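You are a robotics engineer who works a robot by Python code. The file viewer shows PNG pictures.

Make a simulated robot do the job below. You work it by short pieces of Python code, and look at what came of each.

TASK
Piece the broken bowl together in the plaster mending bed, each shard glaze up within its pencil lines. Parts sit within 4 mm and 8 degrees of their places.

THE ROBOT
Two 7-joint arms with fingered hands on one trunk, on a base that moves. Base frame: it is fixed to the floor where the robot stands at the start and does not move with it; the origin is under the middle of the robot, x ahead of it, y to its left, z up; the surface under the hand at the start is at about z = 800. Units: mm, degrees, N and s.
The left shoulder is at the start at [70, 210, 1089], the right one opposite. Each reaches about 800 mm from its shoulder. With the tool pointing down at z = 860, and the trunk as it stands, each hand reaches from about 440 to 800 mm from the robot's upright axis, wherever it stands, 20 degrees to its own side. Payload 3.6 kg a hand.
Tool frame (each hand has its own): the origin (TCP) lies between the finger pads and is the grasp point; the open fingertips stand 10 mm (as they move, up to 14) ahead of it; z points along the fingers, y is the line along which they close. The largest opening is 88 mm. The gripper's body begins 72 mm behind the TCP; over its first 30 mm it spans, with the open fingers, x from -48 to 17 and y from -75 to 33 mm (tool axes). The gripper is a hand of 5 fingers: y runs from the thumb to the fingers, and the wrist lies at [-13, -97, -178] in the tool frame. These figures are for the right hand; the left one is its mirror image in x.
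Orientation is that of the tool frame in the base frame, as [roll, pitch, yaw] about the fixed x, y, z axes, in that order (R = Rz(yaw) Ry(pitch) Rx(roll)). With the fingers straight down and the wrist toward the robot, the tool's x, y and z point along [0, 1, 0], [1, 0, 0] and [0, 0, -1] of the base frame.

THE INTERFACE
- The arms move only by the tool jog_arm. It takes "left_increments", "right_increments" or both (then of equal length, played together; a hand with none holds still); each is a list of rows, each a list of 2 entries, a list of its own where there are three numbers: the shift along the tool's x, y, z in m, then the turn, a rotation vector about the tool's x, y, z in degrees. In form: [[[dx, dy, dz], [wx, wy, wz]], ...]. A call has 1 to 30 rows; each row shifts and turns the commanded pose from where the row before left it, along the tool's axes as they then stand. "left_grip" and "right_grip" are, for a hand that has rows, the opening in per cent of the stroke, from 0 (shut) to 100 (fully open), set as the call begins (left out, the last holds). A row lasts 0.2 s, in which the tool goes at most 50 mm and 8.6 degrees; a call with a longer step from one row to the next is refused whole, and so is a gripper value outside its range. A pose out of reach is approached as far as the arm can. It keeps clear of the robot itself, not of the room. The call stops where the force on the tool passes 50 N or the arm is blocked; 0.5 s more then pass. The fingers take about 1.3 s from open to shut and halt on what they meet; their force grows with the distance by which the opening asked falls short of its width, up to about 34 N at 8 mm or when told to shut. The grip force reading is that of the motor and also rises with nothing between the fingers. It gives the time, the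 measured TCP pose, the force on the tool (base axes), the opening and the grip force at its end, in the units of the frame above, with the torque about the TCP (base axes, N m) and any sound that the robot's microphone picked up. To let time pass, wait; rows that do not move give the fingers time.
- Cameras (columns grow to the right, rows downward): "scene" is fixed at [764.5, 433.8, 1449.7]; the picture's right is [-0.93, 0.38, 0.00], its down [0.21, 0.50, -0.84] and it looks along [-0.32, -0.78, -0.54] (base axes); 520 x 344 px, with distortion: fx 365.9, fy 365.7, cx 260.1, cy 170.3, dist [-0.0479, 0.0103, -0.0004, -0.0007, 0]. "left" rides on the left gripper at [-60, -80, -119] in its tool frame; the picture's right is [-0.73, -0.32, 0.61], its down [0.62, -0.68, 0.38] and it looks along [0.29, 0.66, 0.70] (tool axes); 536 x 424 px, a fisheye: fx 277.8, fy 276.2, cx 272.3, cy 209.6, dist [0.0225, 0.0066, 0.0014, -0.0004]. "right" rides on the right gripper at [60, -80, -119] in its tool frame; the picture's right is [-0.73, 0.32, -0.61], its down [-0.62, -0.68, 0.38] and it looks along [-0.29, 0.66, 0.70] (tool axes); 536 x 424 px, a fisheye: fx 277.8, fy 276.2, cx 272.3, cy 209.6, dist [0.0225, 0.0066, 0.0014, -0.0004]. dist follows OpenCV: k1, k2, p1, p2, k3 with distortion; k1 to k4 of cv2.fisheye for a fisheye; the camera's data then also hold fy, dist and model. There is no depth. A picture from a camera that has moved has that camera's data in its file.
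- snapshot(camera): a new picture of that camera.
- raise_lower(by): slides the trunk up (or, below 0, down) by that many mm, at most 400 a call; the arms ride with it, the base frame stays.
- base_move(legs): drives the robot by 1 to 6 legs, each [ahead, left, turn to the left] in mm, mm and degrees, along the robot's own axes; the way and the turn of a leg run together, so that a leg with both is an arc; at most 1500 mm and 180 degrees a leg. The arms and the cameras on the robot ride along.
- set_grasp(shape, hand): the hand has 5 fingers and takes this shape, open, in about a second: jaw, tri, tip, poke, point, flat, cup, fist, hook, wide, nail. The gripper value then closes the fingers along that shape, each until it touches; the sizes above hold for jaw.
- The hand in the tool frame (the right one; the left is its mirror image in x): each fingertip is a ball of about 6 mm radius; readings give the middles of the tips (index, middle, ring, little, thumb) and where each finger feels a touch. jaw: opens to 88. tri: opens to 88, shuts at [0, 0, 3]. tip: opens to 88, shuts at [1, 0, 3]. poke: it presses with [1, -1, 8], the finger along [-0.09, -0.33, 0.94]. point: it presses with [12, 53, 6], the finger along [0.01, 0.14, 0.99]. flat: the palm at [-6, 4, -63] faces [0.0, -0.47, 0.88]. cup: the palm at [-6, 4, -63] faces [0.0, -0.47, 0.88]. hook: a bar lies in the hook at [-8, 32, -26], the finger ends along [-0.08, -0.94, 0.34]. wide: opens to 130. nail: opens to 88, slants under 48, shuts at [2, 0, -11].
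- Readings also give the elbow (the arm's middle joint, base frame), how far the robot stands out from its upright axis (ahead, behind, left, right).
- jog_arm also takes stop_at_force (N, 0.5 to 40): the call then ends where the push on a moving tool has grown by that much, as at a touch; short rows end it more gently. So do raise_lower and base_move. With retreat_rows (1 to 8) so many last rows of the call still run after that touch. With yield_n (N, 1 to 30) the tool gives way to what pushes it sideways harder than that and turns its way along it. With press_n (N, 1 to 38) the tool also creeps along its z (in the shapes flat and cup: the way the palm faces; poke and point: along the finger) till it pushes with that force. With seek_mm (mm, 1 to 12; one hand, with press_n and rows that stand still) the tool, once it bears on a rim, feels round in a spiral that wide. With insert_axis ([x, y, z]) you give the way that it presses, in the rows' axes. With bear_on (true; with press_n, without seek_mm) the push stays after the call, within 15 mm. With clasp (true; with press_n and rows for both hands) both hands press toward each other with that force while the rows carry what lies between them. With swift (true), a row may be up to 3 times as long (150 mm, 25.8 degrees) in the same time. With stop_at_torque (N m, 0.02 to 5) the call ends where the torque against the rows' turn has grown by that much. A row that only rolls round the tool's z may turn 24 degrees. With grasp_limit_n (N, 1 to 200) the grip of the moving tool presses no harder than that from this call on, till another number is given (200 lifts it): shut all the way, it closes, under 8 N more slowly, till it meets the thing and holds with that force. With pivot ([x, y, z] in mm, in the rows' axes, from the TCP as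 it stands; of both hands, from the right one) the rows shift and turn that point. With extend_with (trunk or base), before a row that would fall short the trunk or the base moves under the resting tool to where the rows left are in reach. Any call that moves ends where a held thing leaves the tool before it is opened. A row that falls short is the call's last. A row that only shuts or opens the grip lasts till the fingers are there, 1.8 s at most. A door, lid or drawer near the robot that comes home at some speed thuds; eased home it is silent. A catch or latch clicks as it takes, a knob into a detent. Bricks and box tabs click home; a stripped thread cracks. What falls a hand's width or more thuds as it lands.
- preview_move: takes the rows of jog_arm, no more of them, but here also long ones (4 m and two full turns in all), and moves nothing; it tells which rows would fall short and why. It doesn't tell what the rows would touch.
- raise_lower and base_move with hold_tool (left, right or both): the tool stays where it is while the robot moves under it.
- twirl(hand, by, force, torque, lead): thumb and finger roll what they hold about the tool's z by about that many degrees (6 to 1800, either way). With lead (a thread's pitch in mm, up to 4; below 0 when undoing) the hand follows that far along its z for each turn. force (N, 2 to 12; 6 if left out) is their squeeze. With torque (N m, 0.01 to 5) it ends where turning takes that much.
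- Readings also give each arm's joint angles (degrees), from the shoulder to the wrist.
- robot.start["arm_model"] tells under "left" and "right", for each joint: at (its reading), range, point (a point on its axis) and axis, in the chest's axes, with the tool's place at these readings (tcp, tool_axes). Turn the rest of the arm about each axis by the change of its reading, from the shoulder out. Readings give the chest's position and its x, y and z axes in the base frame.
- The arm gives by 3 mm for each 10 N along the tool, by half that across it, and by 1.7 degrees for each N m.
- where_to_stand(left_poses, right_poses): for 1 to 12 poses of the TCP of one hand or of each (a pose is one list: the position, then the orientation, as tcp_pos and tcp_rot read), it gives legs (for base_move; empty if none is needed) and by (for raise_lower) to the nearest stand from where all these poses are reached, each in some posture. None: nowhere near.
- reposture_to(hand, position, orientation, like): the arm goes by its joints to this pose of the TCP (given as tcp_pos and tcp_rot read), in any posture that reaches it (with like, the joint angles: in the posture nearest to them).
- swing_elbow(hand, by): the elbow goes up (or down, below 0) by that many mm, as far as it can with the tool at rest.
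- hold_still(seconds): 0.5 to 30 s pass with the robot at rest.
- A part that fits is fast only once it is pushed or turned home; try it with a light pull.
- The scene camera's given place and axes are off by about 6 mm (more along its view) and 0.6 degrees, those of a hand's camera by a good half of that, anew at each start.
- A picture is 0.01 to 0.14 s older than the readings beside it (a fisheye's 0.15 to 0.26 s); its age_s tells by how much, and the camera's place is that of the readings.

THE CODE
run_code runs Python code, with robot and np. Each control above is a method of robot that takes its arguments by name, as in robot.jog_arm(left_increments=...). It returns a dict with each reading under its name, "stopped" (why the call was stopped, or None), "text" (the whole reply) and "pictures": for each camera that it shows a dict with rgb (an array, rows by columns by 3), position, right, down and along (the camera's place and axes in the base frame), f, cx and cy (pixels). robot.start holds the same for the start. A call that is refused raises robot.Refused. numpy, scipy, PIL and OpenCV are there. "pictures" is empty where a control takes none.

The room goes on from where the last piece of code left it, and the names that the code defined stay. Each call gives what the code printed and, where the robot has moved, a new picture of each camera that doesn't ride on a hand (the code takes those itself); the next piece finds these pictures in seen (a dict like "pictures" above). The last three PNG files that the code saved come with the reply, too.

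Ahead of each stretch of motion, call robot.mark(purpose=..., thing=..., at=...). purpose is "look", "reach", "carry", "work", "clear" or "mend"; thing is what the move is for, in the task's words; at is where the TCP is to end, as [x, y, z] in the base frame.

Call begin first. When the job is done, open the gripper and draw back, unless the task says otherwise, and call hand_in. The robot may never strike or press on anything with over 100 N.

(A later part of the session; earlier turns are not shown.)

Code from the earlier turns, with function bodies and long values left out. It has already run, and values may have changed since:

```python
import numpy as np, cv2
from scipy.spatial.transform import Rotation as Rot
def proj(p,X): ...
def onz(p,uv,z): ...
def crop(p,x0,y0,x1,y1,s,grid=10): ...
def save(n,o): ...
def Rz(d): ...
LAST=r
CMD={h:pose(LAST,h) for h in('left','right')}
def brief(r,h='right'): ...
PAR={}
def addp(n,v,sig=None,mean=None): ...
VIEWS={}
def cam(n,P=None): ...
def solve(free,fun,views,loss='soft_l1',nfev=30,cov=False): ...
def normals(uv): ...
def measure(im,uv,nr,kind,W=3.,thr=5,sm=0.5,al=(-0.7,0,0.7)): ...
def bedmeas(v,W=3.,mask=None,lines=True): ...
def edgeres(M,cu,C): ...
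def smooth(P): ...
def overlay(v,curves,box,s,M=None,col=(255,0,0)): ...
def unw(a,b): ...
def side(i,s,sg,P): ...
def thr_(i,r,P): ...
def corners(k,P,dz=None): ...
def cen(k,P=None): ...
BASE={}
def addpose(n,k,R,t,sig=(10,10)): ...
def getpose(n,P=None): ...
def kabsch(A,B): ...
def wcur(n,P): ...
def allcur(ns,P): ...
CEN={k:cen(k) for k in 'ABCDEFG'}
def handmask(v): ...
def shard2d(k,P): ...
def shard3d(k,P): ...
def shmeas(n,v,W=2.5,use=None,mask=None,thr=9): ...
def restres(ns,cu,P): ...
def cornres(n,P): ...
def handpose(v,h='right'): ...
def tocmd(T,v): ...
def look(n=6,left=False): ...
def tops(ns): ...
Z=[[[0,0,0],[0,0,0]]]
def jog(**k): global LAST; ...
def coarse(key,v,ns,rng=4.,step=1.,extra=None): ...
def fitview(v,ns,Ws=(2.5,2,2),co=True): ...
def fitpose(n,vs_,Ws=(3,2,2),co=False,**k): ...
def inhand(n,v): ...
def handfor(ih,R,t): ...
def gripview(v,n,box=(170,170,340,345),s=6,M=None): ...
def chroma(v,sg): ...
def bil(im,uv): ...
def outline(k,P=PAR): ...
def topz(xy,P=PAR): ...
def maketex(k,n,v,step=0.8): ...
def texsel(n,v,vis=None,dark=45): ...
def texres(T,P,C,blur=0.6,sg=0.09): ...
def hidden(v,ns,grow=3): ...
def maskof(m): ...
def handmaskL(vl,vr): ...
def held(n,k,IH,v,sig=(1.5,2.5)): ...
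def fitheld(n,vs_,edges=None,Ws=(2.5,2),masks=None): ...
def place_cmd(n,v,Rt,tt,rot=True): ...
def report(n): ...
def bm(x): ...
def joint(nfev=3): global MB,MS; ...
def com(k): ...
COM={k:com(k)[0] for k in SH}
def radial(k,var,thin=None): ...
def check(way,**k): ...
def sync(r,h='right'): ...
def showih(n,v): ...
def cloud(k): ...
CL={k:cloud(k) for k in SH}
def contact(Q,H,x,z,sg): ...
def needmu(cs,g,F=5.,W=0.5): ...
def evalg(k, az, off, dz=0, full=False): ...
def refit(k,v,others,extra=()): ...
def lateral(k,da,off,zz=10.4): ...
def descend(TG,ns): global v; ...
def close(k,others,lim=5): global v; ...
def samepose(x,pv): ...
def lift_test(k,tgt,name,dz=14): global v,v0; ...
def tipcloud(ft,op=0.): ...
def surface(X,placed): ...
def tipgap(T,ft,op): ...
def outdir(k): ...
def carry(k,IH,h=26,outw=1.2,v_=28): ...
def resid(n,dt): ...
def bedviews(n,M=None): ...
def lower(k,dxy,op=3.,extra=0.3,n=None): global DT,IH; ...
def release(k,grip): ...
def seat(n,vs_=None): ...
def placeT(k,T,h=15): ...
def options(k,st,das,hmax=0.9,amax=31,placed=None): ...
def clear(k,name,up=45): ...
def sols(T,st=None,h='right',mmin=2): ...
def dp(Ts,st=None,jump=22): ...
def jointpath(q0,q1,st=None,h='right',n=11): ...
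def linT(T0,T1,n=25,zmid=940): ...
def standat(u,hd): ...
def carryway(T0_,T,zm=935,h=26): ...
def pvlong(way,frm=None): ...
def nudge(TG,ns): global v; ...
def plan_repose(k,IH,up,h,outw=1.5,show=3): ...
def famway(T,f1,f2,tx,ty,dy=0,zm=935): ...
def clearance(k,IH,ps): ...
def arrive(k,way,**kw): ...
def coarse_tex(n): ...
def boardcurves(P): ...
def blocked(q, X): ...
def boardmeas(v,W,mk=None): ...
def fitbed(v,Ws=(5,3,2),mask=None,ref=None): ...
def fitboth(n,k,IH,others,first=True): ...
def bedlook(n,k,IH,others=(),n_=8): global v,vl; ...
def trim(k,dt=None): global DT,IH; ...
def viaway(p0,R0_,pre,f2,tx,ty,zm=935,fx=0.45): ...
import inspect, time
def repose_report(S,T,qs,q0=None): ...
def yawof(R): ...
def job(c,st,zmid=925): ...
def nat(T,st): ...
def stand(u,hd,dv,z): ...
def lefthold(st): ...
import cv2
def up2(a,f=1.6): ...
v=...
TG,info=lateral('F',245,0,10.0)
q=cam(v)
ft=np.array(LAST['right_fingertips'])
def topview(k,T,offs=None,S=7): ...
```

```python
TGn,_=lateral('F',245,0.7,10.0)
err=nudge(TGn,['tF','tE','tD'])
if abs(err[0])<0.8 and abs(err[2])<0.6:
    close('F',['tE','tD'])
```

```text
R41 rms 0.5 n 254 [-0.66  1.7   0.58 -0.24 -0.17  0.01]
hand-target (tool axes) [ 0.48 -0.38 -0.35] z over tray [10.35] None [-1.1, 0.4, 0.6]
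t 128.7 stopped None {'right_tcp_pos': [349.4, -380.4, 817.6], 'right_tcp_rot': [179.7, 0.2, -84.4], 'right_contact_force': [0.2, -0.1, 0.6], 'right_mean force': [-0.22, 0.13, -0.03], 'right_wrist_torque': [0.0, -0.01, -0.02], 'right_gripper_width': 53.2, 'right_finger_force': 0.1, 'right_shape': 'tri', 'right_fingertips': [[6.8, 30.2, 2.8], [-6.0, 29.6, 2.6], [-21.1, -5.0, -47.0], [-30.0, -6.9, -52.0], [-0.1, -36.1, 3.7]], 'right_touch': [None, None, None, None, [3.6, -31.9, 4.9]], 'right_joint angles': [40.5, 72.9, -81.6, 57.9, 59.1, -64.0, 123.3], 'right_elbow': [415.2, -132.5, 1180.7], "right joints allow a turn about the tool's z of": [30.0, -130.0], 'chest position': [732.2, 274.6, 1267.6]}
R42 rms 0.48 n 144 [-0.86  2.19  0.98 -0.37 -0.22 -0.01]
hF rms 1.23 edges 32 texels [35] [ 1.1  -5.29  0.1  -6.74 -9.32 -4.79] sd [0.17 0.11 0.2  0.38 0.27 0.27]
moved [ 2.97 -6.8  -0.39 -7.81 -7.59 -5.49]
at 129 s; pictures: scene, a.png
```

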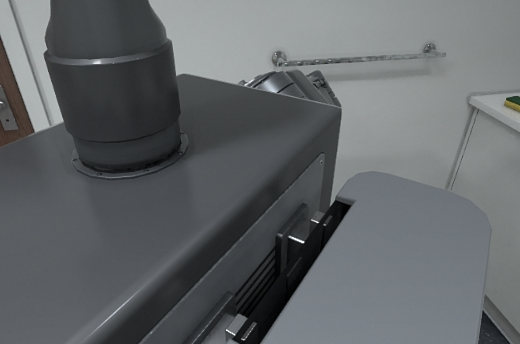

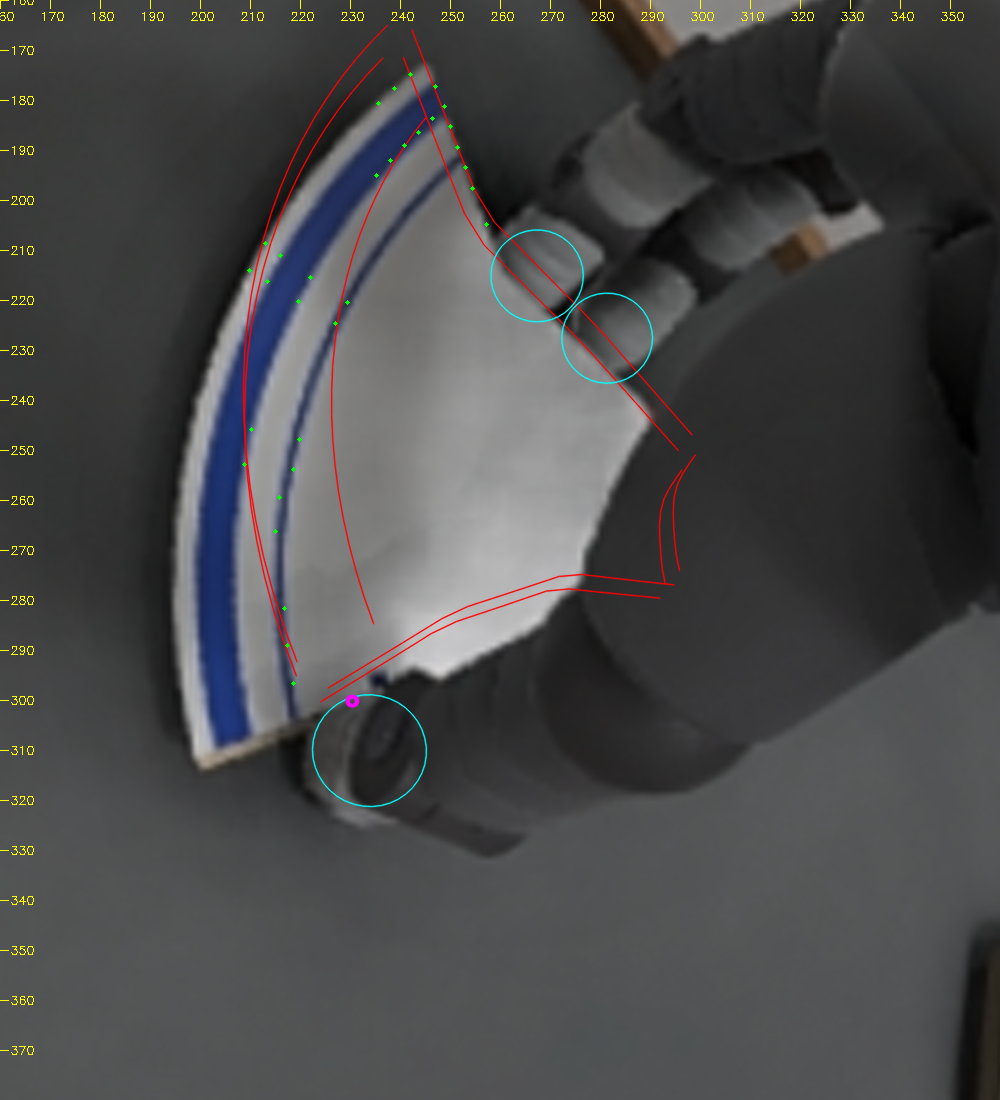

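```python
r=robot.snapshot(camera='right');print({k:r[k] for k in r if k.startswith('right_') and k in('right_gripper_width','right_finger_force','right_fingertips','right_touch','right_tcp_pos')})
pv=v;v=look();samepose(v,pv);fitview(v,['tE','tD'],co=False,Ws=(2,2))
save('a.png',crop(VIEWS[v],140,140,380,400,4.))
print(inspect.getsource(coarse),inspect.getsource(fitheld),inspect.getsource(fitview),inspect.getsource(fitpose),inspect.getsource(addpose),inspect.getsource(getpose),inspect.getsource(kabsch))
```

```text
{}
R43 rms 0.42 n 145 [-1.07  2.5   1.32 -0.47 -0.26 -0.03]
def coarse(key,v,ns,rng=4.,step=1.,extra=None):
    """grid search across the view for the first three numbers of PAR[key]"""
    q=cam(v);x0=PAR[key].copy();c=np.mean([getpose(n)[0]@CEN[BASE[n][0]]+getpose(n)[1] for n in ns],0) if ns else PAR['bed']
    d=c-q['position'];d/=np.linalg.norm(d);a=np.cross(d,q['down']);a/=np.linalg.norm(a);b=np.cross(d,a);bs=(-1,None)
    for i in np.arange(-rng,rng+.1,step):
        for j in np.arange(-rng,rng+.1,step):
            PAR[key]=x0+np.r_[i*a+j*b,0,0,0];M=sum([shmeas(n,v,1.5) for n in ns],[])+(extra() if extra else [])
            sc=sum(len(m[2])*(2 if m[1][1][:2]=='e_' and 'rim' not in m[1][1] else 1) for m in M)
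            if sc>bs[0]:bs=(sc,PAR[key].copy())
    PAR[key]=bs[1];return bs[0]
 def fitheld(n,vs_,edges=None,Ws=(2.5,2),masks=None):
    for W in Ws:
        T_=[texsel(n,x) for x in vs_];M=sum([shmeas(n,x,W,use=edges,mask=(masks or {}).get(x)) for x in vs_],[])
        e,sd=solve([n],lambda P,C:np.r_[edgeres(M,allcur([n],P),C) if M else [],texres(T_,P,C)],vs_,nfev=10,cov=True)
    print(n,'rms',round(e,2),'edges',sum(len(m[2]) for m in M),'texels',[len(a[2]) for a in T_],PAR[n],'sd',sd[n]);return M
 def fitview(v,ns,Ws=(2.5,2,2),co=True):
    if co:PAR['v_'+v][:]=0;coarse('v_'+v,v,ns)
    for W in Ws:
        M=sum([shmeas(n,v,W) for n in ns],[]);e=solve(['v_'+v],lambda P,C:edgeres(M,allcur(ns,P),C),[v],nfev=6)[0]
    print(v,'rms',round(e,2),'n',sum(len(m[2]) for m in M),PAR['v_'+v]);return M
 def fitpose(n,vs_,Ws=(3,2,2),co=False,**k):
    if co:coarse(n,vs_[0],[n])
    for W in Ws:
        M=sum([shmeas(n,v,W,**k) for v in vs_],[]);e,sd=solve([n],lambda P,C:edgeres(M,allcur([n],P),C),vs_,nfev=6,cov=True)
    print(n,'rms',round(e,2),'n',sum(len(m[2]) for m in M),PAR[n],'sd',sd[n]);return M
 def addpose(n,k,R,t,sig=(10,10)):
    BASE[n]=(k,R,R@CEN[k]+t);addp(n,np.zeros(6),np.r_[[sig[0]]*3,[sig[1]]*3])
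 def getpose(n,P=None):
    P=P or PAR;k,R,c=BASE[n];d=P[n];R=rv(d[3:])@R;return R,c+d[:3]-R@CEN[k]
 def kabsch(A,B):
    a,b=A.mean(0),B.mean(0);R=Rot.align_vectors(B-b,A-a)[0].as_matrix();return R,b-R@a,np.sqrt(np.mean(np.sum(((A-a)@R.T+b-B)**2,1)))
at 129 s; pictures: a.png
```

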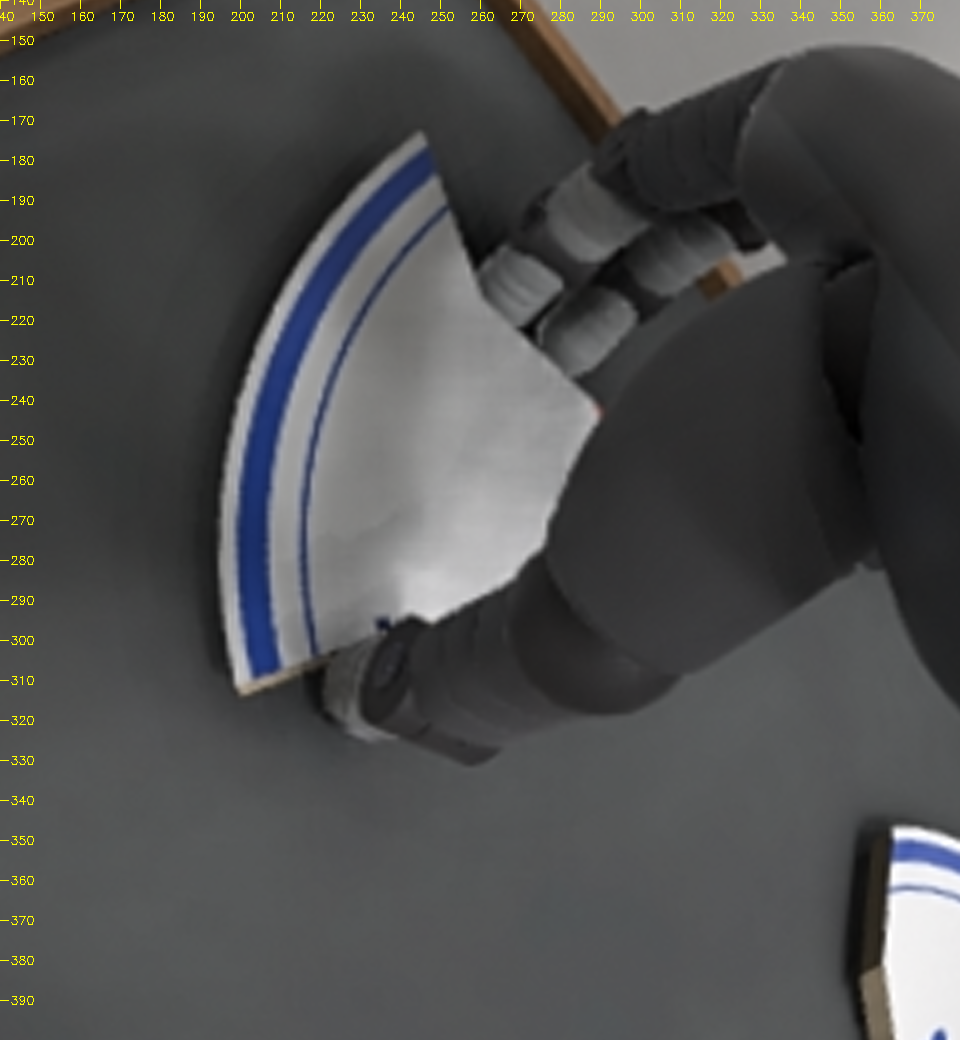

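```python
r=robot.hold_still(seconds=0.5);LAST=r;brief(r)
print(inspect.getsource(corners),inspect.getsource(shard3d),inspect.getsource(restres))
q=cam(v);R,t=getpose('tF')
C=corners('F');print(C)
```

```text
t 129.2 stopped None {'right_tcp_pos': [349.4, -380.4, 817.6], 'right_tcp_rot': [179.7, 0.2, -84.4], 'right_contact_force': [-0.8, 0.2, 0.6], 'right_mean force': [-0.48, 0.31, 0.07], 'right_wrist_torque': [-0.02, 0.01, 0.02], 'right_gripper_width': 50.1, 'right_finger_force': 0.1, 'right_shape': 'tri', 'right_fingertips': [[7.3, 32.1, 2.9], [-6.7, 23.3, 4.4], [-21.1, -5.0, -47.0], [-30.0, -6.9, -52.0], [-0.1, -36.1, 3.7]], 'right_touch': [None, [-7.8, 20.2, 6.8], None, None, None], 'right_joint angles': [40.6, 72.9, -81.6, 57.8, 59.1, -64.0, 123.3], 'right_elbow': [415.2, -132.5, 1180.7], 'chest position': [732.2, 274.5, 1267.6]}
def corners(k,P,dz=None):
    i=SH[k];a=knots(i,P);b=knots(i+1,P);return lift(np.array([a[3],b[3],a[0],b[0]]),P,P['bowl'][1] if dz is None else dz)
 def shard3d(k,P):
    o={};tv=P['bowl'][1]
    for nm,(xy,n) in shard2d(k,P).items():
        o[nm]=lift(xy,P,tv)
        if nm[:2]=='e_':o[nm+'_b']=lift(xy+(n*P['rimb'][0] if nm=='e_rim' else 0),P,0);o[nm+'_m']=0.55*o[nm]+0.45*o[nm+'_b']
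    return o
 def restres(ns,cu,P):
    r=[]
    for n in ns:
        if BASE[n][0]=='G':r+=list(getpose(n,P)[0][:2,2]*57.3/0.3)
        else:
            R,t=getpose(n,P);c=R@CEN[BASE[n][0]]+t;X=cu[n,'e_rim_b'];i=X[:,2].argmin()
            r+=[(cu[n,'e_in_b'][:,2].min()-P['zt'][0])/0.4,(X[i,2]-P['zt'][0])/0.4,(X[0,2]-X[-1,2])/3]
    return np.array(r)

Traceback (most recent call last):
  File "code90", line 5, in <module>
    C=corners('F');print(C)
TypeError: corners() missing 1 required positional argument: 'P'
at 129 s; pictures: scene
```

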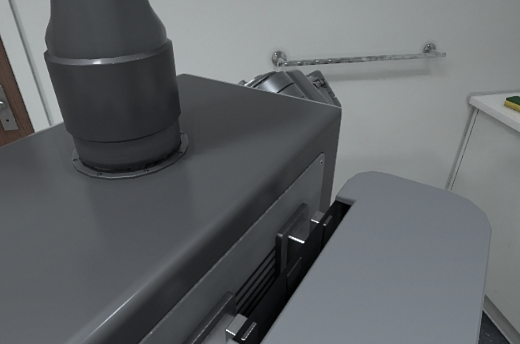

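```python
pv=v;v=look();samepose(v,pv);fitview(v,['tE','tD'],co=False,Ws=(2,2))
q=cam(v);R,t=getpose('tF');Cn=corners('F',PAR);W=Cn@R.T+t;print(proj(q,W),W[:,2])
obs=np.array([[199.5,312],[245,173]])
pp=proj(q,W[:2]);order=[0,1] if np.linalg.norm(pp[0]-obs[0])<np.linalg.norm(pp[1]-obs[0]) else [1,0]
Wn=np.array([onz(q,obs[j],W[i,2]) for j,i in enumerate(order)]);Wo=W[order]
a=np.degrees(np.arctan2(*(Wn[1]-Wn[0])[1::-1])-np.arctan2(*(Wo[1]-Wo[0])[1::-1]));print('turn',a,np.linalg.norm(Wn[1]-Wn[0]),np.linalg.norm(Wo[1]-Wo[0]))
BASE['tF0']=BASE['tF'];addp('tF0',PAR['tF'].copy(),np.array([4,4,1.5,4,4,5.]))
Rn=Rz(a)@R;tn=Wn.mean(0)-Rn@Cn[:2].mean(0)
addpose('tF',"F",Rn,tn,(4,4))
M=fitheld('tF',[v],Ws=(4,3,2.5,2))
save('a.png',gripview(v,'tF',(160,160,360,380),5,M));save('b.png',topview('F',handpose(v)))
```

```text
R44 rms 0.38 n 145 [-1.22  2.65  1.63 -0.55 -0.29 -0.04]
[[232.1  311.54]
 [239.91 167.95]
 [312.31 272.77]
 [314.56 242.81]] [817.56 818.22 812.48 812.55]
turn -13.622816543733896 92.71027910113193 90.15577565153953
tF rms 1.5 edges 58 texels [0] [  6.69  -4.01   8.82  -2.94 -12.68  -8.13] sd [0.55 0.15 0.77 0.82 0.4  0.24]
at 129 s; pictures: a.png, b.png
```

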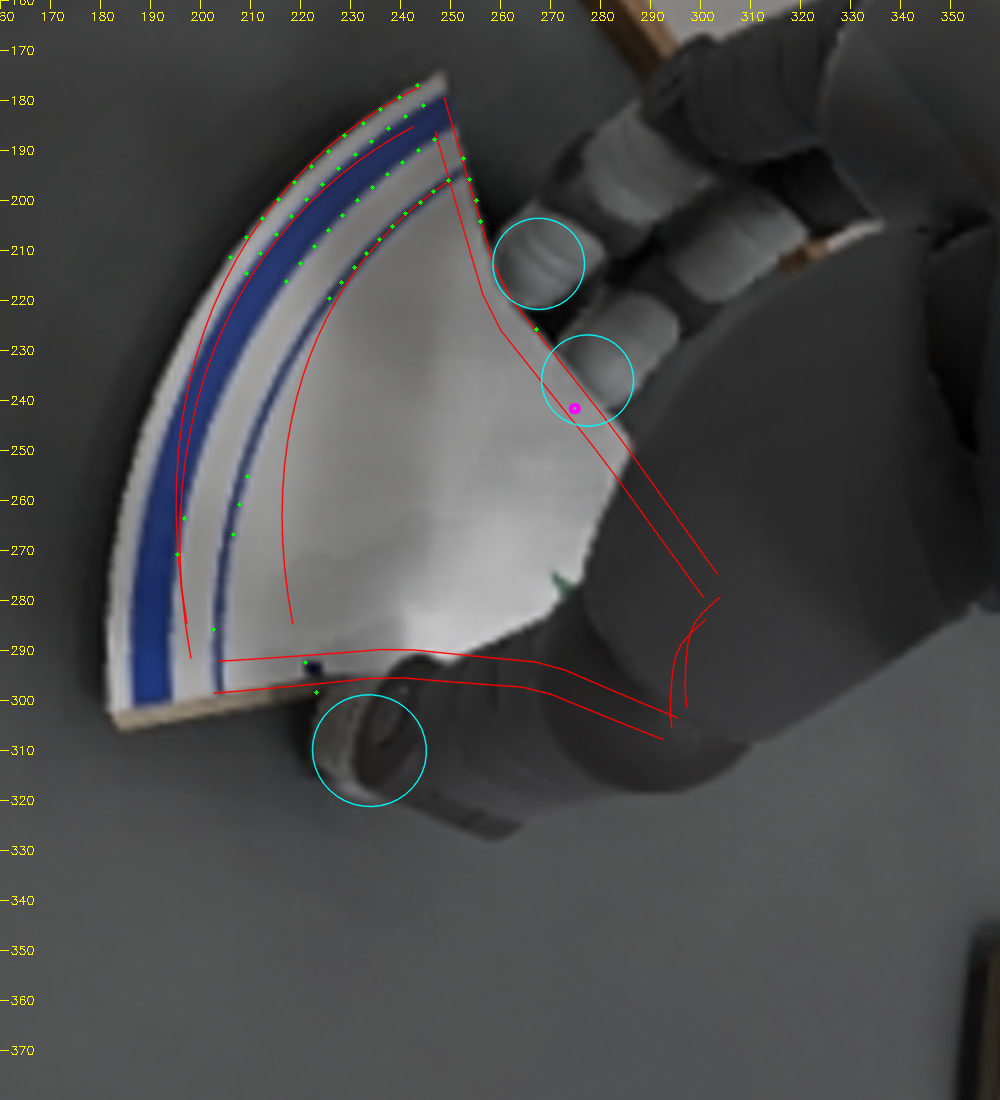

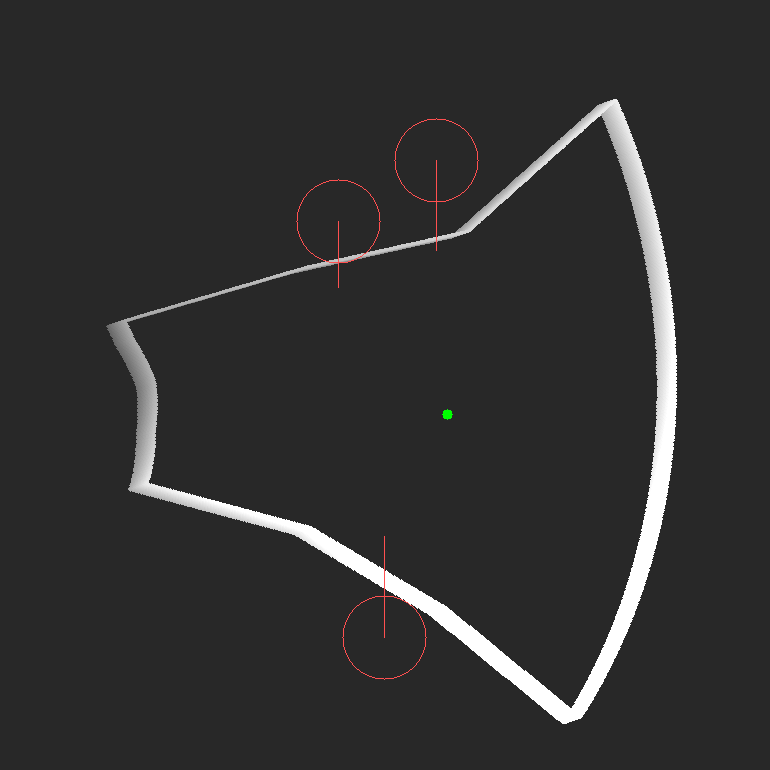

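```python
robot.mark(purpose='mend',thing='flared wall shard',at=[float(a) for a in CMD['right'][0]])
jog(right_increments=Z*2,right_grip=85.)
pv=v;v=look();samepose(v,pv);fitview(v,['tE','tD'],co=False,Ws=(2,2))
save('a.png',crop(VIEWS[v],140,140,380,400,4.))
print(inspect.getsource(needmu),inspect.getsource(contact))
```

```text
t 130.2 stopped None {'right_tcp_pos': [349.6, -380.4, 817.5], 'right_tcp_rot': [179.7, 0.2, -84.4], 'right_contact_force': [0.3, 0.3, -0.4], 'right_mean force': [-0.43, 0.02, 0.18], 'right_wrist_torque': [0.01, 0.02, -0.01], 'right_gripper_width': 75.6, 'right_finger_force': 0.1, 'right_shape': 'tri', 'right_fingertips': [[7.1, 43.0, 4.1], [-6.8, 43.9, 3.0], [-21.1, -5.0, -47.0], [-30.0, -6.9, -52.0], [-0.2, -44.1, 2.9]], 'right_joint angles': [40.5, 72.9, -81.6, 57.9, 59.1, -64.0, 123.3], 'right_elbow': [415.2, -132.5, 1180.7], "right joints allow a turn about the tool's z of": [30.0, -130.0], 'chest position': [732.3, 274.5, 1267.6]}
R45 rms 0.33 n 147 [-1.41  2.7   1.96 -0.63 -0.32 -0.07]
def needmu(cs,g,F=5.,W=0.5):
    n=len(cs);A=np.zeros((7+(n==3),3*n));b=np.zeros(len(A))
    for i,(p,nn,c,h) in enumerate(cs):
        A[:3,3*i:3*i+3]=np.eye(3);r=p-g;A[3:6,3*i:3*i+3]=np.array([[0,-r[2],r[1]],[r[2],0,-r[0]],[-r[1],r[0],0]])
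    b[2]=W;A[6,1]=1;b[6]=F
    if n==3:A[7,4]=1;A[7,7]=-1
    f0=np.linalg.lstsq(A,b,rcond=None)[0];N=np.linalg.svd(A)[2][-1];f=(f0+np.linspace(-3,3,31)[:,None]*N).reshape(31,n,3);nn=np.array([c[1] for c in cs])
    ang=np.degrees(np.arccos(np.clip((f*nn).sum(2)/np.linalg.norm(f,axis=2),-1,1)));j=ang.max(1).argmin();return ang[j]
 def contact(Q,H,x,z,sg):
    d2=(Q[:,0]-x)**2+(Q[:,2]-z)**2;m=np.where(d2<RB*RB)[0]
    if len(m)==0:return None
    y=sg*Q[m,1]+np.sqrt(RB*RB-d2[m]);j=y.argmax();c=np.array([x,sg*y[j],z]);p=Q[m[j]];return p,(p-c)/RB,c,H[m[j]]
at 130 s; pictures: scene, a.png
```

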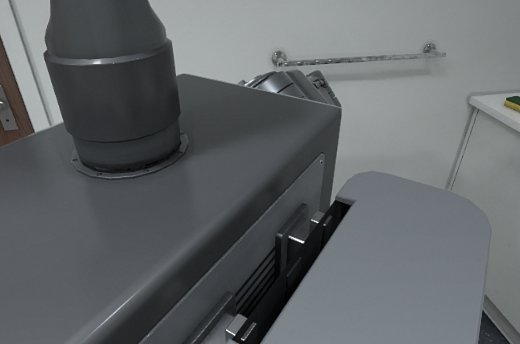

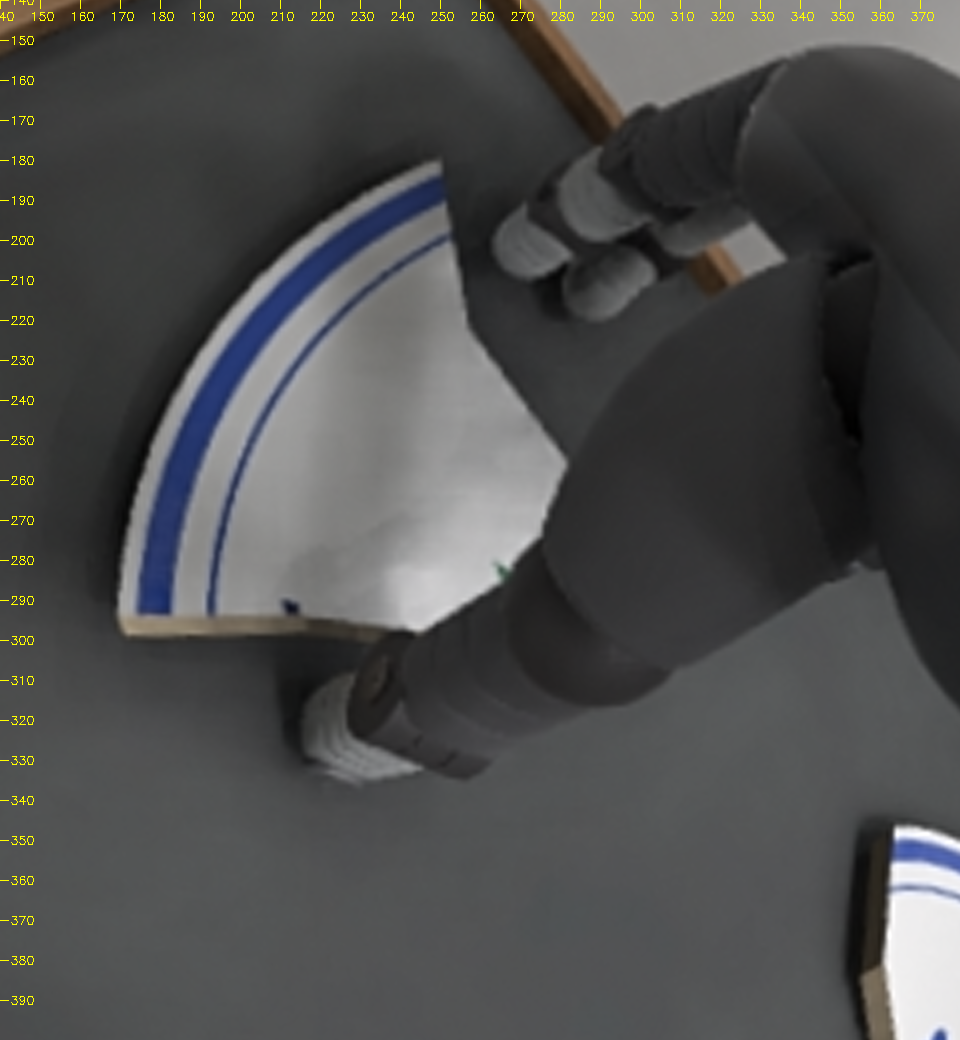

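```python
PAR['v_'+v]=PAR['v_R41'].copy()
q=cam(v);R,t=getpose('tF0');W=Cn@R.T+t
obs=np.array([[169.5,294],[250,180]])
Wn=np.array([onz(q,obs[i],W[i,2]) for i in range(2)]);Wo=W[:2]
a=np.degrees(np.arctan2(*(Wn[1]-Wn[0])[1::-1])-np.arctan2(*(Wo[1]-Wo[0])[1::-1]));print('turn',a,np.linalg.norm(Wn[1]-Wn[0]),np.linalg.norm(Wo[1]-Wo[0]))
Rn=Rz(a)@R;tn=Wn.mean(0)-Rn@Cn[:2].mean(0)
addpose('tF',"F",Rn,tn,(4,4))
def fitrest(n,v,Ws=(4,3,2.5,2,2)):
    for W in Ws:
        M=shmeas(n,v,W);T_=[texsel(n,v)]
        def f(P,C):
            cu=allcur([n],P);return np.r_[edgeres(M,cu,C),restres([n],cu,P),texres(T_,P,C)]
        e,sd=solve([n],f,[v],nfev=8,cov=True)
    print(n,'rms',round(e,2),sum(len(m[2]) for m in M),PAR[n],sd[n]);return M
M=fitrest('tF',v)
R1,t1=getpose('tF');print('shift of centre',(R1@CEN['F']+t1)-(R@CEN['F']+t),np.degrees(Rot.from_matrix(R1@R.T).as_rotvec()))
save('a.png',gripview(v,'tF',(160,160,360,380),5,M));save('b.png',topview('F',handpose(v)))
```

```text
turn -27.423259493556145 89.49287698081352 90.15577565153953
tF rms 0.29 128 [-0.22 -0.11 -0.19  0.2  -0.3   0.1 ] [0.15 0.05 0.23 0.28 0.25 0.09]
shift of centre [19.46 -7.46 -0.19] [  0.27  -0.24 -27.32]
at 130 s; pictures: a.png, b.png
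```

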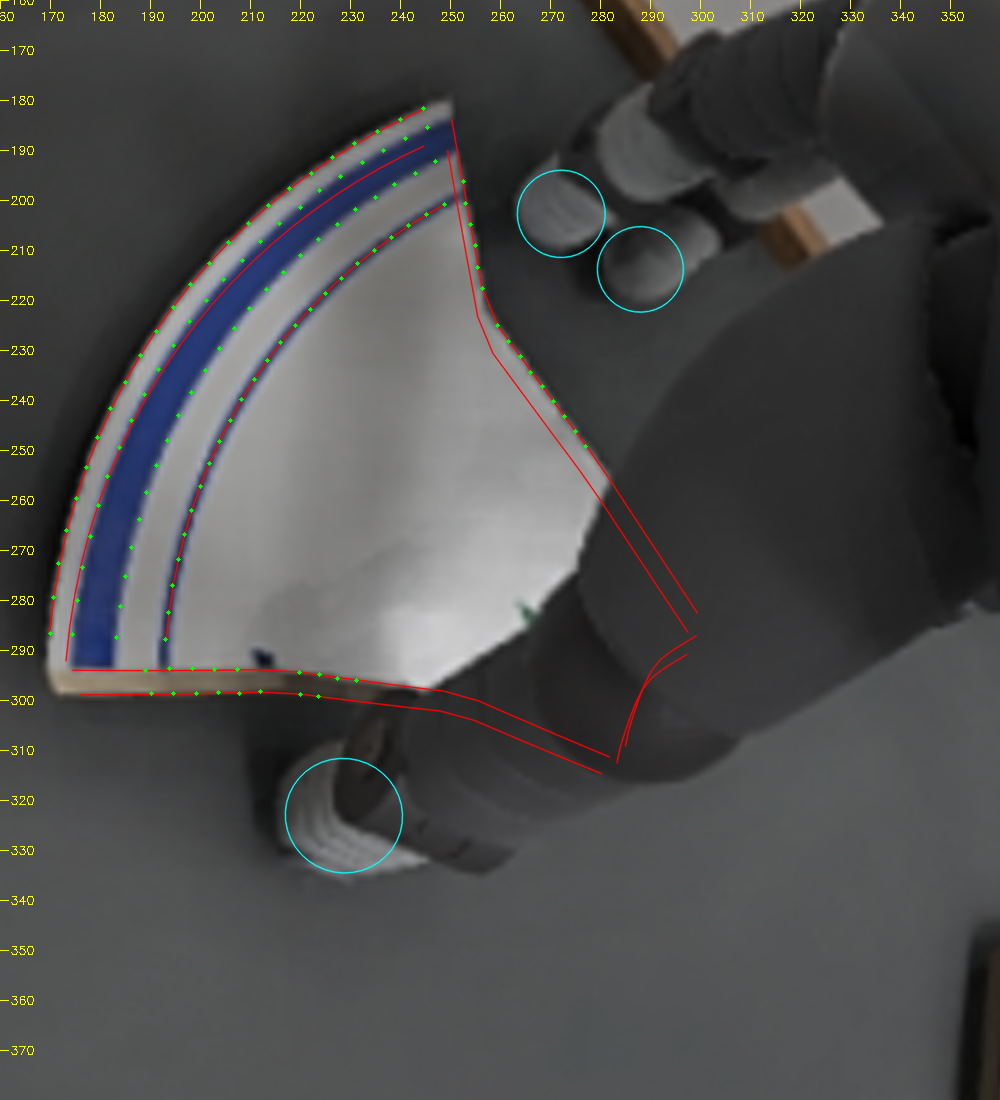

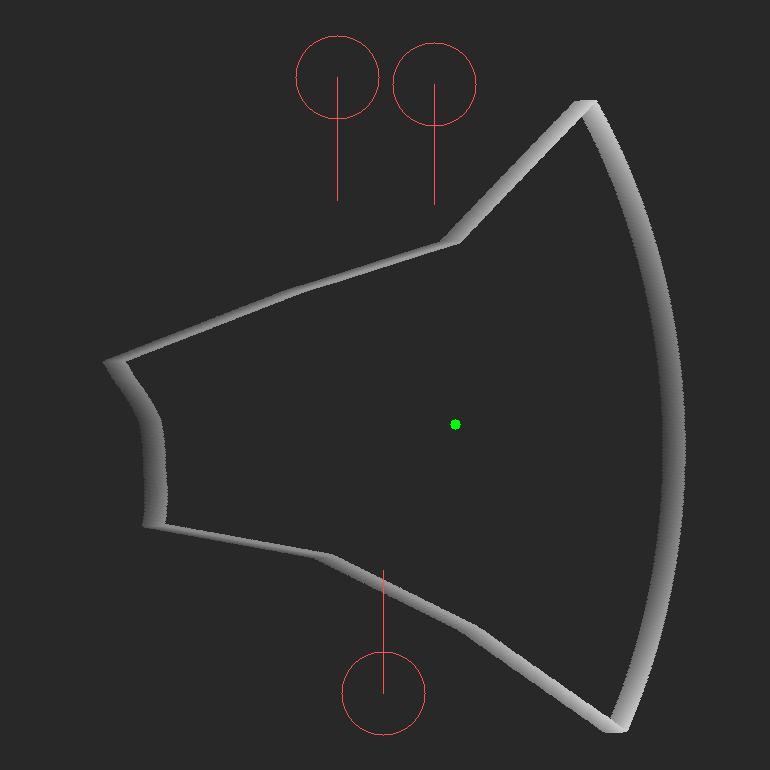

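```python
a0=radial('F','in')[1]['az'];print('present da',(yawof(CMD['right'][1])-a0)%360)
evalg.key=None
offs=list(range(-28,17,3))
print('    ',*['%8d'%o for o in offs])
for da in list(range(255,311,5))+list(range(55,125,5)):
    row=[]
    for off in offs:
        e=evalg('F',a0+da,off)
        row.append('    -   ' if e is None or e[1]>80 else '%3d/%.2f'%(e[0],e[2]))
    print('%4d'%da,*row)
```

```text
present da 272.26136330592715
          -28      -25      -22      -19      -16      -13      -10       -7       -4       -1        2        5        8       11       14
 255  70/1.00  61/1.00  57/1.00  54/1.00  55/0.96  49/0.74  30/0.74  27/0.78  53/0.78  60/0.78  61/0.83  61/0.83  61/0.83  52/0.83  52/0.83
 260  71/1.00  68/1.00  57/1.00     -        -        -        -     49/0.78  52/0.78  54/0.78  53/0.78  56/0.83  44/0.83  46/0.83  44/0.83
 265  66/1.00  66/1.00  65/0.74     -        -        -     49/0.39  48/0.74  46/0.78  48/0.78  49/0.78  39/0.78  39/0.83  41/0.83  42/0.83
 270     -        -        -        -        -        -        -     54/0.39  43/0.74  43/0.78  38/0.78  39/0.78  39/0.78  35/0.83  36/0.83
 275     -        -        -        -     60/0.83  58/0.61  46/0.35  44/0.30  56/0.43  41/0.74  43/0.74  45/0.78  44/0.78  45/0.83  30/0.87
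 280  58/1.00     -        -        -     50/1.00  57/0.91  53/0.70  49/0.48  41/0.57  49/0.65  45/0.74  48/0.78  51/0.78  50/0.83  51/0.91
 285  60/1.00  57/1.00  54/1.00  54/1.00  39/1.00  36/1.00  51/0.96  50/0.78  52/0.65  42/0.70  43/0.74  52/0.78  52/0.83  56/0.87  59/1.00
 290  62/1.00  57/1.00  54/1.00  52/1.00  51/1.00  44/1.00  33/1.00  42/1.00  45/0.87  52/0.74  45/0.78  24/0.83  42/0.87  58/0.91  64/1.00
 295  63/1.00  58/1.00  54/1.00  49/1.00  47/1.00  46/1.00  43/1.00  32/1.00  30/1.00  39/0.91  49/0.83  47/0.87  23/0.91  35/1.00  65/1.00
 300  63/1.00  59/1.00  53/1.00  51/1.00  48/1.00  43/1.00  44/1.00  41/1.00  36/1.00  21/1.00  33/1.00  46/0.91  48/1.00  22/1.00  29/1.00
 305  63/1.00  58/1.00  53/1.00  48/1.00  46/1.00  43/1.00  40/1.00  39/1.00  38/1.00  35/1.00  26/1.00  29/1.00  43/1.00  48/1.00  26/1.00
 310  61/1.00  57/1.00  54/1.00  49/1.00  46/1.00  42/1.00  38/1.00  37/1.00  36/1.00  36/1.00  33/1.00  33/1.00  33/1.00  36/1.00  28/1.00
  55  70/1.00  77/1.00  72/1.00  48/1.00  32/1.00  38/0.96  44/0.96  37/0.96  23/1.00  24/1.00  36/1.00  37/1.00  40/1.00  39/1.00  43/1.00
  60  64/1.00  71/1.00  70/1.00  73/1.00  59/0.96  36/0.96  37/0.91  42/0.96  40/0.91  31/1.00  20/1.00  37/1.00  41/1.00  42/1.00  47/1.00
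  65  60/1.00  59/1.00  64/1.00  70/0.96  69/0.96  65/0.91  41/0.96  37/0.96  42/0.91  43/0.91  39/0.96  28/1.00  28/1.00  43/1.00  48/1.00
  70  53/1.00  55/1.00  54/1.00  66/0.96  64/0.91  63/0.96  61/0.91  49/0.91  38/0.91  39/0.87  45/0.87  42/0.87  41/1.00  40/1.00  45/1.00
  75  48/1.00  49/1.00  48/1.00  47/1.00  60/0.91  60/0.96  60/0.91  57/0.91  56/0.87  41/0.87  38/0.87  46/0.83  52/0.83  54/1.00  43/1.00
  80  45/1.00  44/1.00  43/1.00  43/1.00  48/0.91  55/0.91  53/0.91  54/0.91  53/0.87  50/0.87  46/0.87  47/0.52  48/0.48  56/0.74  60/0.96
  85  40/1.00  39/1.00  38/1.00  39/1.00  36/1.00  44/0.91  49/0.91  49/0.87  49/0.87  46/0.87  48/0.52  49/0.39  50/0.30  51/0.35  56/0.61
  90  29/1.00  36/1.00  36/1.00  34/1.00  33/1.00  31/1.00  39/0.91  44/0.87  44/0.87  52/0.61  53/0.57  51/0.48  53/0.30     -        -   
  95  29/1.00  35/1.00  33/1.00  31/1.00  29/1.00  27/1.00  35/0.87  34/0.87  56/0.70  56/0.65  56/0.57  56/0.52  56/0.48     -        -   
 100  36/1.00  28/1.00  33/1.00  31/1.00  28/1.00  27/1.00  26/1.00  30/0.83  60/0.74  59/0.70  61/0.65  57/0.57  39/0.52     -        -   
 105  35/1.00  35/1.00  35/1.00  34/1.00  33/1.00  33/1.00  32/1.00  66/1.00  67/0.78  66/0.74  63/0.70  30/0.65  33/0.57  47/0.65  52/0.83
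 110  39/1.00  42/1.00  39/1.00  40/1.00  39/1.00  39/1.00  72/1.00  73/1.00  72/1.00  49/0.78  24/0.74  32/0.65  47/0.74  47/0.91  49/1.00
 115  43/1.00  45/1.00  46/1.00  45/1.00  44/1.00  78/1.00  77/1.00  74/1.00  32/1.00  24/0.83  40/0.78  42/0.83  46/1.00  44/1.00  46/1.00
 120  49/1.00  46/1.00  49/1.00  49/1.00  82/1.00  81/1.00  59/1.00  28/1.00  27/1.00  37/1.00  41/0.91  39/1.00  42/1.00  44/1.00  46/1.00
at 130 s; pictures: none, as the robot has not moved
```

```python
offs=list(range(8,40,2))
print('    ',*['%8d'%o for o in offs])
for da in list(range(255,296,3)):
    row=[]
    for off in offs:
        e=evalg('F',a0+da,off)
        row.append('    -   ' if e is None or e[1]>80 else '%3d/%.2f'%(e[0],e[2]))
    print('%4d'%da,*row)
def detail(k,da,off,dz=0):
    a0=radial(k,'in')[1]['az'];evalg.key=None;cs,ang,wd,B,o=evalg(k,a0+da,off,dz,full=True);print(k,da,off,'ang',ang.round(),'wd',round(wd,1))
    for c in cs:print('   p',c[0].round(1),'n',c[1].round(2),'h',round(c[3],2))
detail('F',275,14);detail('F',275,24);detail('F',290,5);detail('F',300,-1);detail('F',295,8)
print(COM['F'],CEN['F'])
```

```text
8       10       12       14       16       18       20       22       24       26       28       30       32       34       36       38
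 255  61/0.83  61/0.83  50/0.83  52/0.83  51/0.87  50/0.87  52/0.87  51/0.91  50/0.91  35/1.00  34/1.00  36/1.00  36/1.00  35/1.00  37/1.00  42/1.00
 258  59/0.83  48/0.83  48/0.83  48/0.83  48/0.83  48/0.87  48/0.87  49/0.91  49/0.91  31/1.00  32/1.00  32/1.00  34/1.00  36/1.00  38/1.00  39/1.00
 261  44/0.83  45/0.83  44/0.83  45/0.83  44/0.83  45/0.87  44/0.87  45/0.91  29/1.00  30/1.00  32/1.00  33/1.00  36/1.00  35/1.00  37/1.00  37/1.00
 264  41/0.83  41/0.83  41/0.83  41/0.83  41/0.83  41/0.83  42/0.87  42/0.91  28/1.00  29/1.00  31/1.00  32/1.00  34/1.00  33/1.00  36/1.00  38/1.00
 267  39/0.83  38/0.83  40/0.83  39/0.83  38/0.83  37/0.87  39/0.91  27/1.00  28/1.00  29/1.00  31/1.00  32/1.00  34/1.00  36/1.00  36/1.00  37/1.00
 270  39/0.78  35/0.83  35/0.83  36/0.83  35/0.87  35/0.91  27/1.00  29/1.00  29/1.00  30/1.00  32/1.00  33/1.00  35/1.00  37/1.00  39/1.00  38/1.00
 273  42/0.78  43/0.83  34/0.83  34/0.83  34/0.87  34/0.91  30/1.00  31/1.00  33/1.00  32/1.00  33/1.00  34/1.00  36/1.00  38/1.00  39/1.00  39/1.00
 276  45/0.78  46/0.78  45/0.83  30/0.87  29/0.91  29/1.00  32/1.00  32/1.00  34/1.00  33/1.00  35/1.00  37/1.00  37/1.00  40/1.00  41/1.00  42/1.00
 279  48/0.78  49/0.83  48/0.87  29/0.87  30/0.91  32/1.00  36/1.00  35/1.00  36/1.00  35/1.00  38/1.00  38/1.00  40/1.00  41/1.00  44/1.00  44/1.00
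 282  53/0.83  52/0.83  53/0.87  52/0.91  36/1.00  35/1.00  36/1.00  39/1.00  39/1.00  39/1.00  39/1.00  41/1.00  42/1.00  43/1.00  46/1.00  46/1.00
 285  52/0.83  56/0.87  57/0.91  59/1.00  59/1.00  38/1.00  38/1.00  41/1.00  42/1.00  42/1.00  42/1.00  43/1.00  44/1.00  45/1.00  48/1.00  48/1.00
 288  55/0.87  57/0.87  61/1.00  61/1.00  61/1.00  61/1.00  42/1.00  43/1.00  45/1.00  46/1.00  46/1.00  45/1.00  47/1.00  47/1.00  49/1.00  47/0.96
 291  35/0.87  57/0.91  60/1.00  65/1.00  64/1.00  65/1.00  44/1.00  46/1.00  47/1.00  48/1.00  48/1.00  49/1.00  49/1.00  51/1.00  49/0.96  53/0.96
 294  23/0.91  34/1.00  52/1.00  65/1.00  67/1.00  68/1.00  68/1.00  49/1.00  51/1.00  50/1.00  52/1.00  53/1.00  52/1.00  50/1.00  49/0.96  78/0.96
F 275 14 ang [31. 24. 29.] wd 42.5
   p [ 12.2 -21.7   5.5] n [-0.39  0.88 -0.28] h 0.87
   p [ 5.1 24.6  5.5] n [-0.35 -0.92 -0.17] h 0.74
   p [19.8 19.1  5.6] n [-0.33 -0.93 -0.16] h 0.83
F 275 24 ang [19. 34. 33.] wd 36.2
   p [ 23.5 -18.7   5.6] n [-0.11  0.96 -0.25] h 1.0
   p [15.1 20.9  5.5] n [-0.35 -0.92 -0.18] h 0.78
   p [29.4 15.   5.5] n [-0.41 -0.89 -0.18] h 0.87
F 290 5 ang [25. 16. 24.] wd 70.6
   p [  4.2 -24.5   5.5] n [-0.17  0.94 -0.29] h 0.83
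   p [-2.9 49.3  6.9] n [-0.12 -0.99  0.12] h 0.22
   p [ 9.8 23.5  5.6] n [-0.55 -0.82 -0.16] h 0.74
F 300 -1 ang [22. 22. 21.] wd 70.8
   p [ -1.  -24.8   5.5] n [-0.    0.96 -0.28] h 0.83
   p [-5.7 43.2  7.8] n [ 0.56 -0.76  0.32] h 1.0
   p [ 5.5 49.1  7.3] n [-0.17 -0.96  0.21] h 0.3
F 295 8 ang [24. 16. 23.] wd 70.5
   p [  7.7 -24.3   5.4] n [-0.07  0.95 -0.3 ] h 0.91
   p [ 1.  49.5  7.7] n [ 0.06 -0.95  0.3 ] h 0.39
   p [12.3 22.1  5.5] n [-0.65 -0.74 -0.16] h 0.74
[ 48.48 -39.43  27.29] [ 47.03 -38.84  24.71]
at 130 s; pictures: none, as the robot has not moved
```

```python
def groove(k,da,offs,dz=0,show=True):
    a0=radial(k,'in')[1]['az'];evalg.key=None;bs=None
    for off in offs:
        e=evalg(k,a0+da,off,dz,full=True)
        if e is None:continue
        d=abs(e[0][1][2][1]-e[0][2][2][1]);opp=e[0][1][1][0]*e[0][2][1][0]<0
        if opp and(bs is None or d<bs[0]):bs=(d,off,e)
    if bs is None:return None
    d,off,(cs,ang,wd,B,o)=bs
    if show:print(k,da,'off',round(off,1),'stagger',round(d,1),'ang',ang.round(),'wd',round(wd,1),'thumb',cs[0][0].round(1),cs[0][1].round(2),round(cs[0][3],2),'f',cs[1][1].round(2),cs[2][1].round(2),'z',round(cs[1][0][2],1),round(cs[2][0][2],1))
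    return off
for dz in(0,-0.4,0.5):
    print('dz',dz)
    for da in range(290,314,3):groove('F',da,np.arange(-15,15,0.25),dz)
print()
for da in range(50,72,3):groove('F',da,np.arange(-15,15,0.25),0)
```

```text
dz 0
F 290 off -4.2 stagger 0.4 ang [25. 45. 45.] wd 67.2 thumb [ -5.  -26.1   5.4] [-0.16  0.94 -0.31] 0.65 f [ 0.58 -0.67  0.47] [-0.89 -0.41 -0.19] z 8.4 5.4
F 293 off -2.0 stagger 0.2 ang [23. 44. 44.] wd 66.8 thumb [ -2.6 -25.3   5.5] [-0.14  0.95 -0.29] 0.74 f [ 0.53 -0.69  0.49] [-0.91 -0.38 -0.17] z 8.6 5.5
F 296 off 0.2 stagger 0.2 ang [23. 40. 40.] wd 66.8 thumb [ -0.1 -24.9   5.4] [-0.08  0.95 -0.31] 0.78 f [ 0.5  -0.73  0.47] [-0.93 -0.34 -0.14] z 8.5 5.7
F 299 off 2.8 stagger 0.3 ang [22. 38. 40.] wd 66.7 thumb [  2.6 -24.8   5.5] [-0.04  0.96 -0.29] 0.87 f [ 0.45 -0.77  0.46] [-0.96 -0.25 -0.13] z 8.4 5.7
F 302 off 5.0 stagger 0.4 ang [23. 37. 36.] wd 67.4 thumb [  5.1 -25.    5.4] [ 0.02  0.95 -0.3 ] 0.91 f [ 0.43 -0.76  0.5 ] [-0.94 -0.33 -0.1 ] z 8.6 5.8
F 305 off 7.5 stagger 0.0 ang [32. 35. 34.] wd 68.8 thumb [  9.3 -27.2   5.7] [ 0.39  0.89 -0.25] 1.0 f [ 0.37 -0.79  0.49] [-0.93 -0.34 -0.1 ] z 8.5 5.8
F 308 off 9.8 stagger 0.1 ang [34. 27. 33.] wd 70.9 thumb [ 11.6 -29.5   5.6] [ 0.41  0.87 -0.26] 1.0 f [ 0.33 -0.82  0.47] [-0.88 -0.46 -0.1 ] z 8.4 5.8
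F 311 off 12.0 stagger 0.0 ang [36. 19. 35.] wd 73.2 thumb [ 14.  -32.2   5.5] [ 0.44  0.86 -0.28] 1.0 f [ 0.32 -0.83  0.46] [-0.83 -0.54 -0.1 ] z 8.4 5.8
dz -0.4
F 290 off -4.2 stagger 0.1 ang [25. 45. 41.] wd 67.1 thumb [ -5.  -26.2   5. ] [-0.16  0.94 -0.31] 0.57 f [ 0.55 -0.68  0.49] [-0.89 -0.44 -0.1 ] z 8.1 5.4
F 293 off -2.0 stagger 0.2 ang [23. 40. 41.] wd 66.9 thumb [ -2.6 -25.4   5.1] [-0.14  0.95 -0.29] 0.65 f [ 0.52 -0.72  0.47] [-0.93 -0.36 -0.07] z 8.1 5.6
F 296 off 0.5 stagger 0.3 ang [24. 38. 38.] wd 66.6 thumb [  0.1 -25.    5. ] [-0.08  0.95 -0.31] 0.7 f [ 0.49 -0.73  0.47] [-0.93 -0.35 -0.07] z 8.1 5.6
F 299 off 2.8 stagger 0.1 ang [22. 35. 36.] wd 66.7 thumb [  2.8 -24.9   5.1] [ 0.01  0.96 -0.29] 0.78 f [ 0.46 -0.76  0.45] [-0.96 -0.28 -0.04] z 8.0 5.7
F 302 off 5.2 stagger 0.3 ang [25. 36. 38.] wd 67.0 thumb [  6.7 -25.3   5.7] [ 0.32  0.94 -0.14] 1.0 f [ 0.42 -0.76  0.49] [-0.97 -0.25 -0.03] z 8.2 5.8
F 305 off 7.5 stagger 0.3 ang [29. 32. 32.] wd 69.0 thumb [  9.3 -27.2   5.7] [ 0.39  0.91 -0.16] 1.0 f [ 0.38 -0.79  0.47] [-0.93 -0.36 -0.02] z 8.1 5.8
F 308 off 10.0 stagger 0.2 ang [31. 31. 32.] wd 70.9 thumb [ 11.9 -29.6   5.6] [ 0.4   0.9  -0.18] 1.0 f [ 0.36 -0.81  0.47] [-0.93 -0.35 -0.02] z 8.1 5.8
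F 311 off 12.2 stagger 0.2 ang [35. 23. 34.] wd 73.2 thumb [ 14.4 -32.4   5.5] [ 0.47  0.86 -0.19] 1.0 f [ 0.31 -0.84  0.45] [-0.89 -0.46 -0.02] z 8.0 5.8
dz 0.5
F 290 off -4.5 stagger 0.2 ang [24. 46. 48.] wd 67.3 thumb [ -5.3 -26.    6. ] [-0.18  0.94 -0.29] 0.78 f [ 0.58 -0.68  0.45] [-0.88 -0.38 -0.28] z 8.9 5.5
F 293 off -2.2 stagger 0.0 ang [24. 45. 45.] wd 66.8 thumb [ -2.9 -25.2   5.9] [-0.13  0.94 -0.31] 0.83 f [ 0.53 -0.7   0.47] [-0.89 -0.36 -0.26] z 9.0 5.6
F 296 off 0.2 stagger 0.5 ang [22. 42. 44.] wd 66.8 thumb [  0.  -24.7   6. ] [-0.05  0.96 -0.29] 0.91 f [ 0.48 -0.74  0.46] [-0.91 -0.32 -0.26] z 8.9 5.6
F 299 off 2.5 stagger 0.1 ang [23. 38. 43.] wd 66.9 thumb [  2.3 -24.6   5.9] [-0.03  0.95 -0.3 ] 0.96 f [ 0.45 -0.77  0.44] [-0.93 -0.28 -0.22] z 8.8 5.8
F 302 off 5.0 stagger 0.2 ang [24. 36. 41.] wd 67.1 thumb [  5.1 -24.9   5.8] [ 0.03  0.95 -0.32] 1.0 f [ 0.44 -0.78  0.44] [-0.94 -0.27 -0.21] z 8.8 5.8
F 305 off 7.2 stagger 0.2 ang [35. 29. 35.] wd 68.9 thumb [  8.8 -27.    5.7] [ 0.35  0.87 -0.35] 1.0 f [ 0.4  -0.81  0.42] [-0.88 -0.43 -0.21] z 8.7 5.8
F 308 off 9.5 stagger 0.2 ang [37. 19. 37.] wd 70.9 thumb [ 11.2 -29.3   5.6] [ 0.37  0.85 -0.37] 1.0 f [ 0.36 -0.84  0.4 ] [-0.83 -0.52 -0.21] z 8.7 5.8
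F 311 off 11.8 stagger 0.1 ang [41. 12. 39.] wd 73.1 thumb [ 13.8 -32.    5.5] [ 0.44  0.81 -0.38] 1.0 f [ 0.32 -0.87  0.38] [-0.82 -0.56 -0.12] z 8.6 6.2

F 50 off -10.2 stagger 0.1 ang [27. 29. 29.] wd 73.5 thumb [-11.9 -31.9   6. ] [-0.35  0.92 -0.17] 1.0 f [ 0.85 -0.51 -0.14] [-0.34 -0.81  0.48] z 5.6 8.5
F 53 off -8.0 stagger 0.1 ang [25. 34. 33.] wd 71.8 thumb [ -9.4 -30.    6. ] [-0.3   0.94 -0.18] 0.96 f [ 0.9  -0.41 -0.14] [-0.35 -0.8   0.49] z 5.6 8.6
F 56 off -5.8 stagger 0.3 ang [24. 37. 36.] wd 70.4 thumb [ -6.9 -28.4   5.9] [-0.26  0.95 -0.19] 0.91 f [ 0.94 -0.31 -0.15] [-0.41 -0.79  0.47] z 5.6 8.4
F 59 off -3.2 stagger 0.2 ang [22. 37. 37.] wd 69.0 thumb [ -4.5 -26.9   6.2] [-0.27  0.95 -0.13] 0.96 f [ 0.92 -0.35 -0.16] [-0.46 -0.75  0.47] z 5.6 8.5
F 62 off -1.0 stagger 0.1 ang [19. 39. 39.] wd 67.6 thumb [ -1.9 -25.7   6.1] [-0.19  0.97 -0.16] 0.91 f [ 0.9  -0.4  -0.18] [-0.46 -0.74  0.48] z 5.5 8.5
F 65 off 1.2 stagger 0.3 ang [17. 39. 40.] wd 66.7 thumb [  0.5 -25.    6.2] [-0.17  0.98 -0.14] 0.91 f [ 0.88 -0.43 -0.2 ] [-0.51 -0.73  0.46] z 5.4 8.4
F 68 off 3.8 stagger 0.3 ang [16. 42. 43.] wd 66.2 thumb [  3.2 -24.5   6.1] [-0.11  0.98 -0.16] 0.87 f [ 0.85 -0.49 -0.2 ] [-0.56 -0.68  0.47] z 5.4 8.5
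F 71 off 6.0 stagger 0.3 ang [14. 46. 46.] wd 65.7 thumb [  5.7 -24.4   6.1] [-0.07  0.99 -0.14] 0.87 f [ 0.84 -0.5  -0.22] [-0.56 -0.67  0.48] z 5.3 8.5
at 130 s; pictures: none, as the robot has not moved
```

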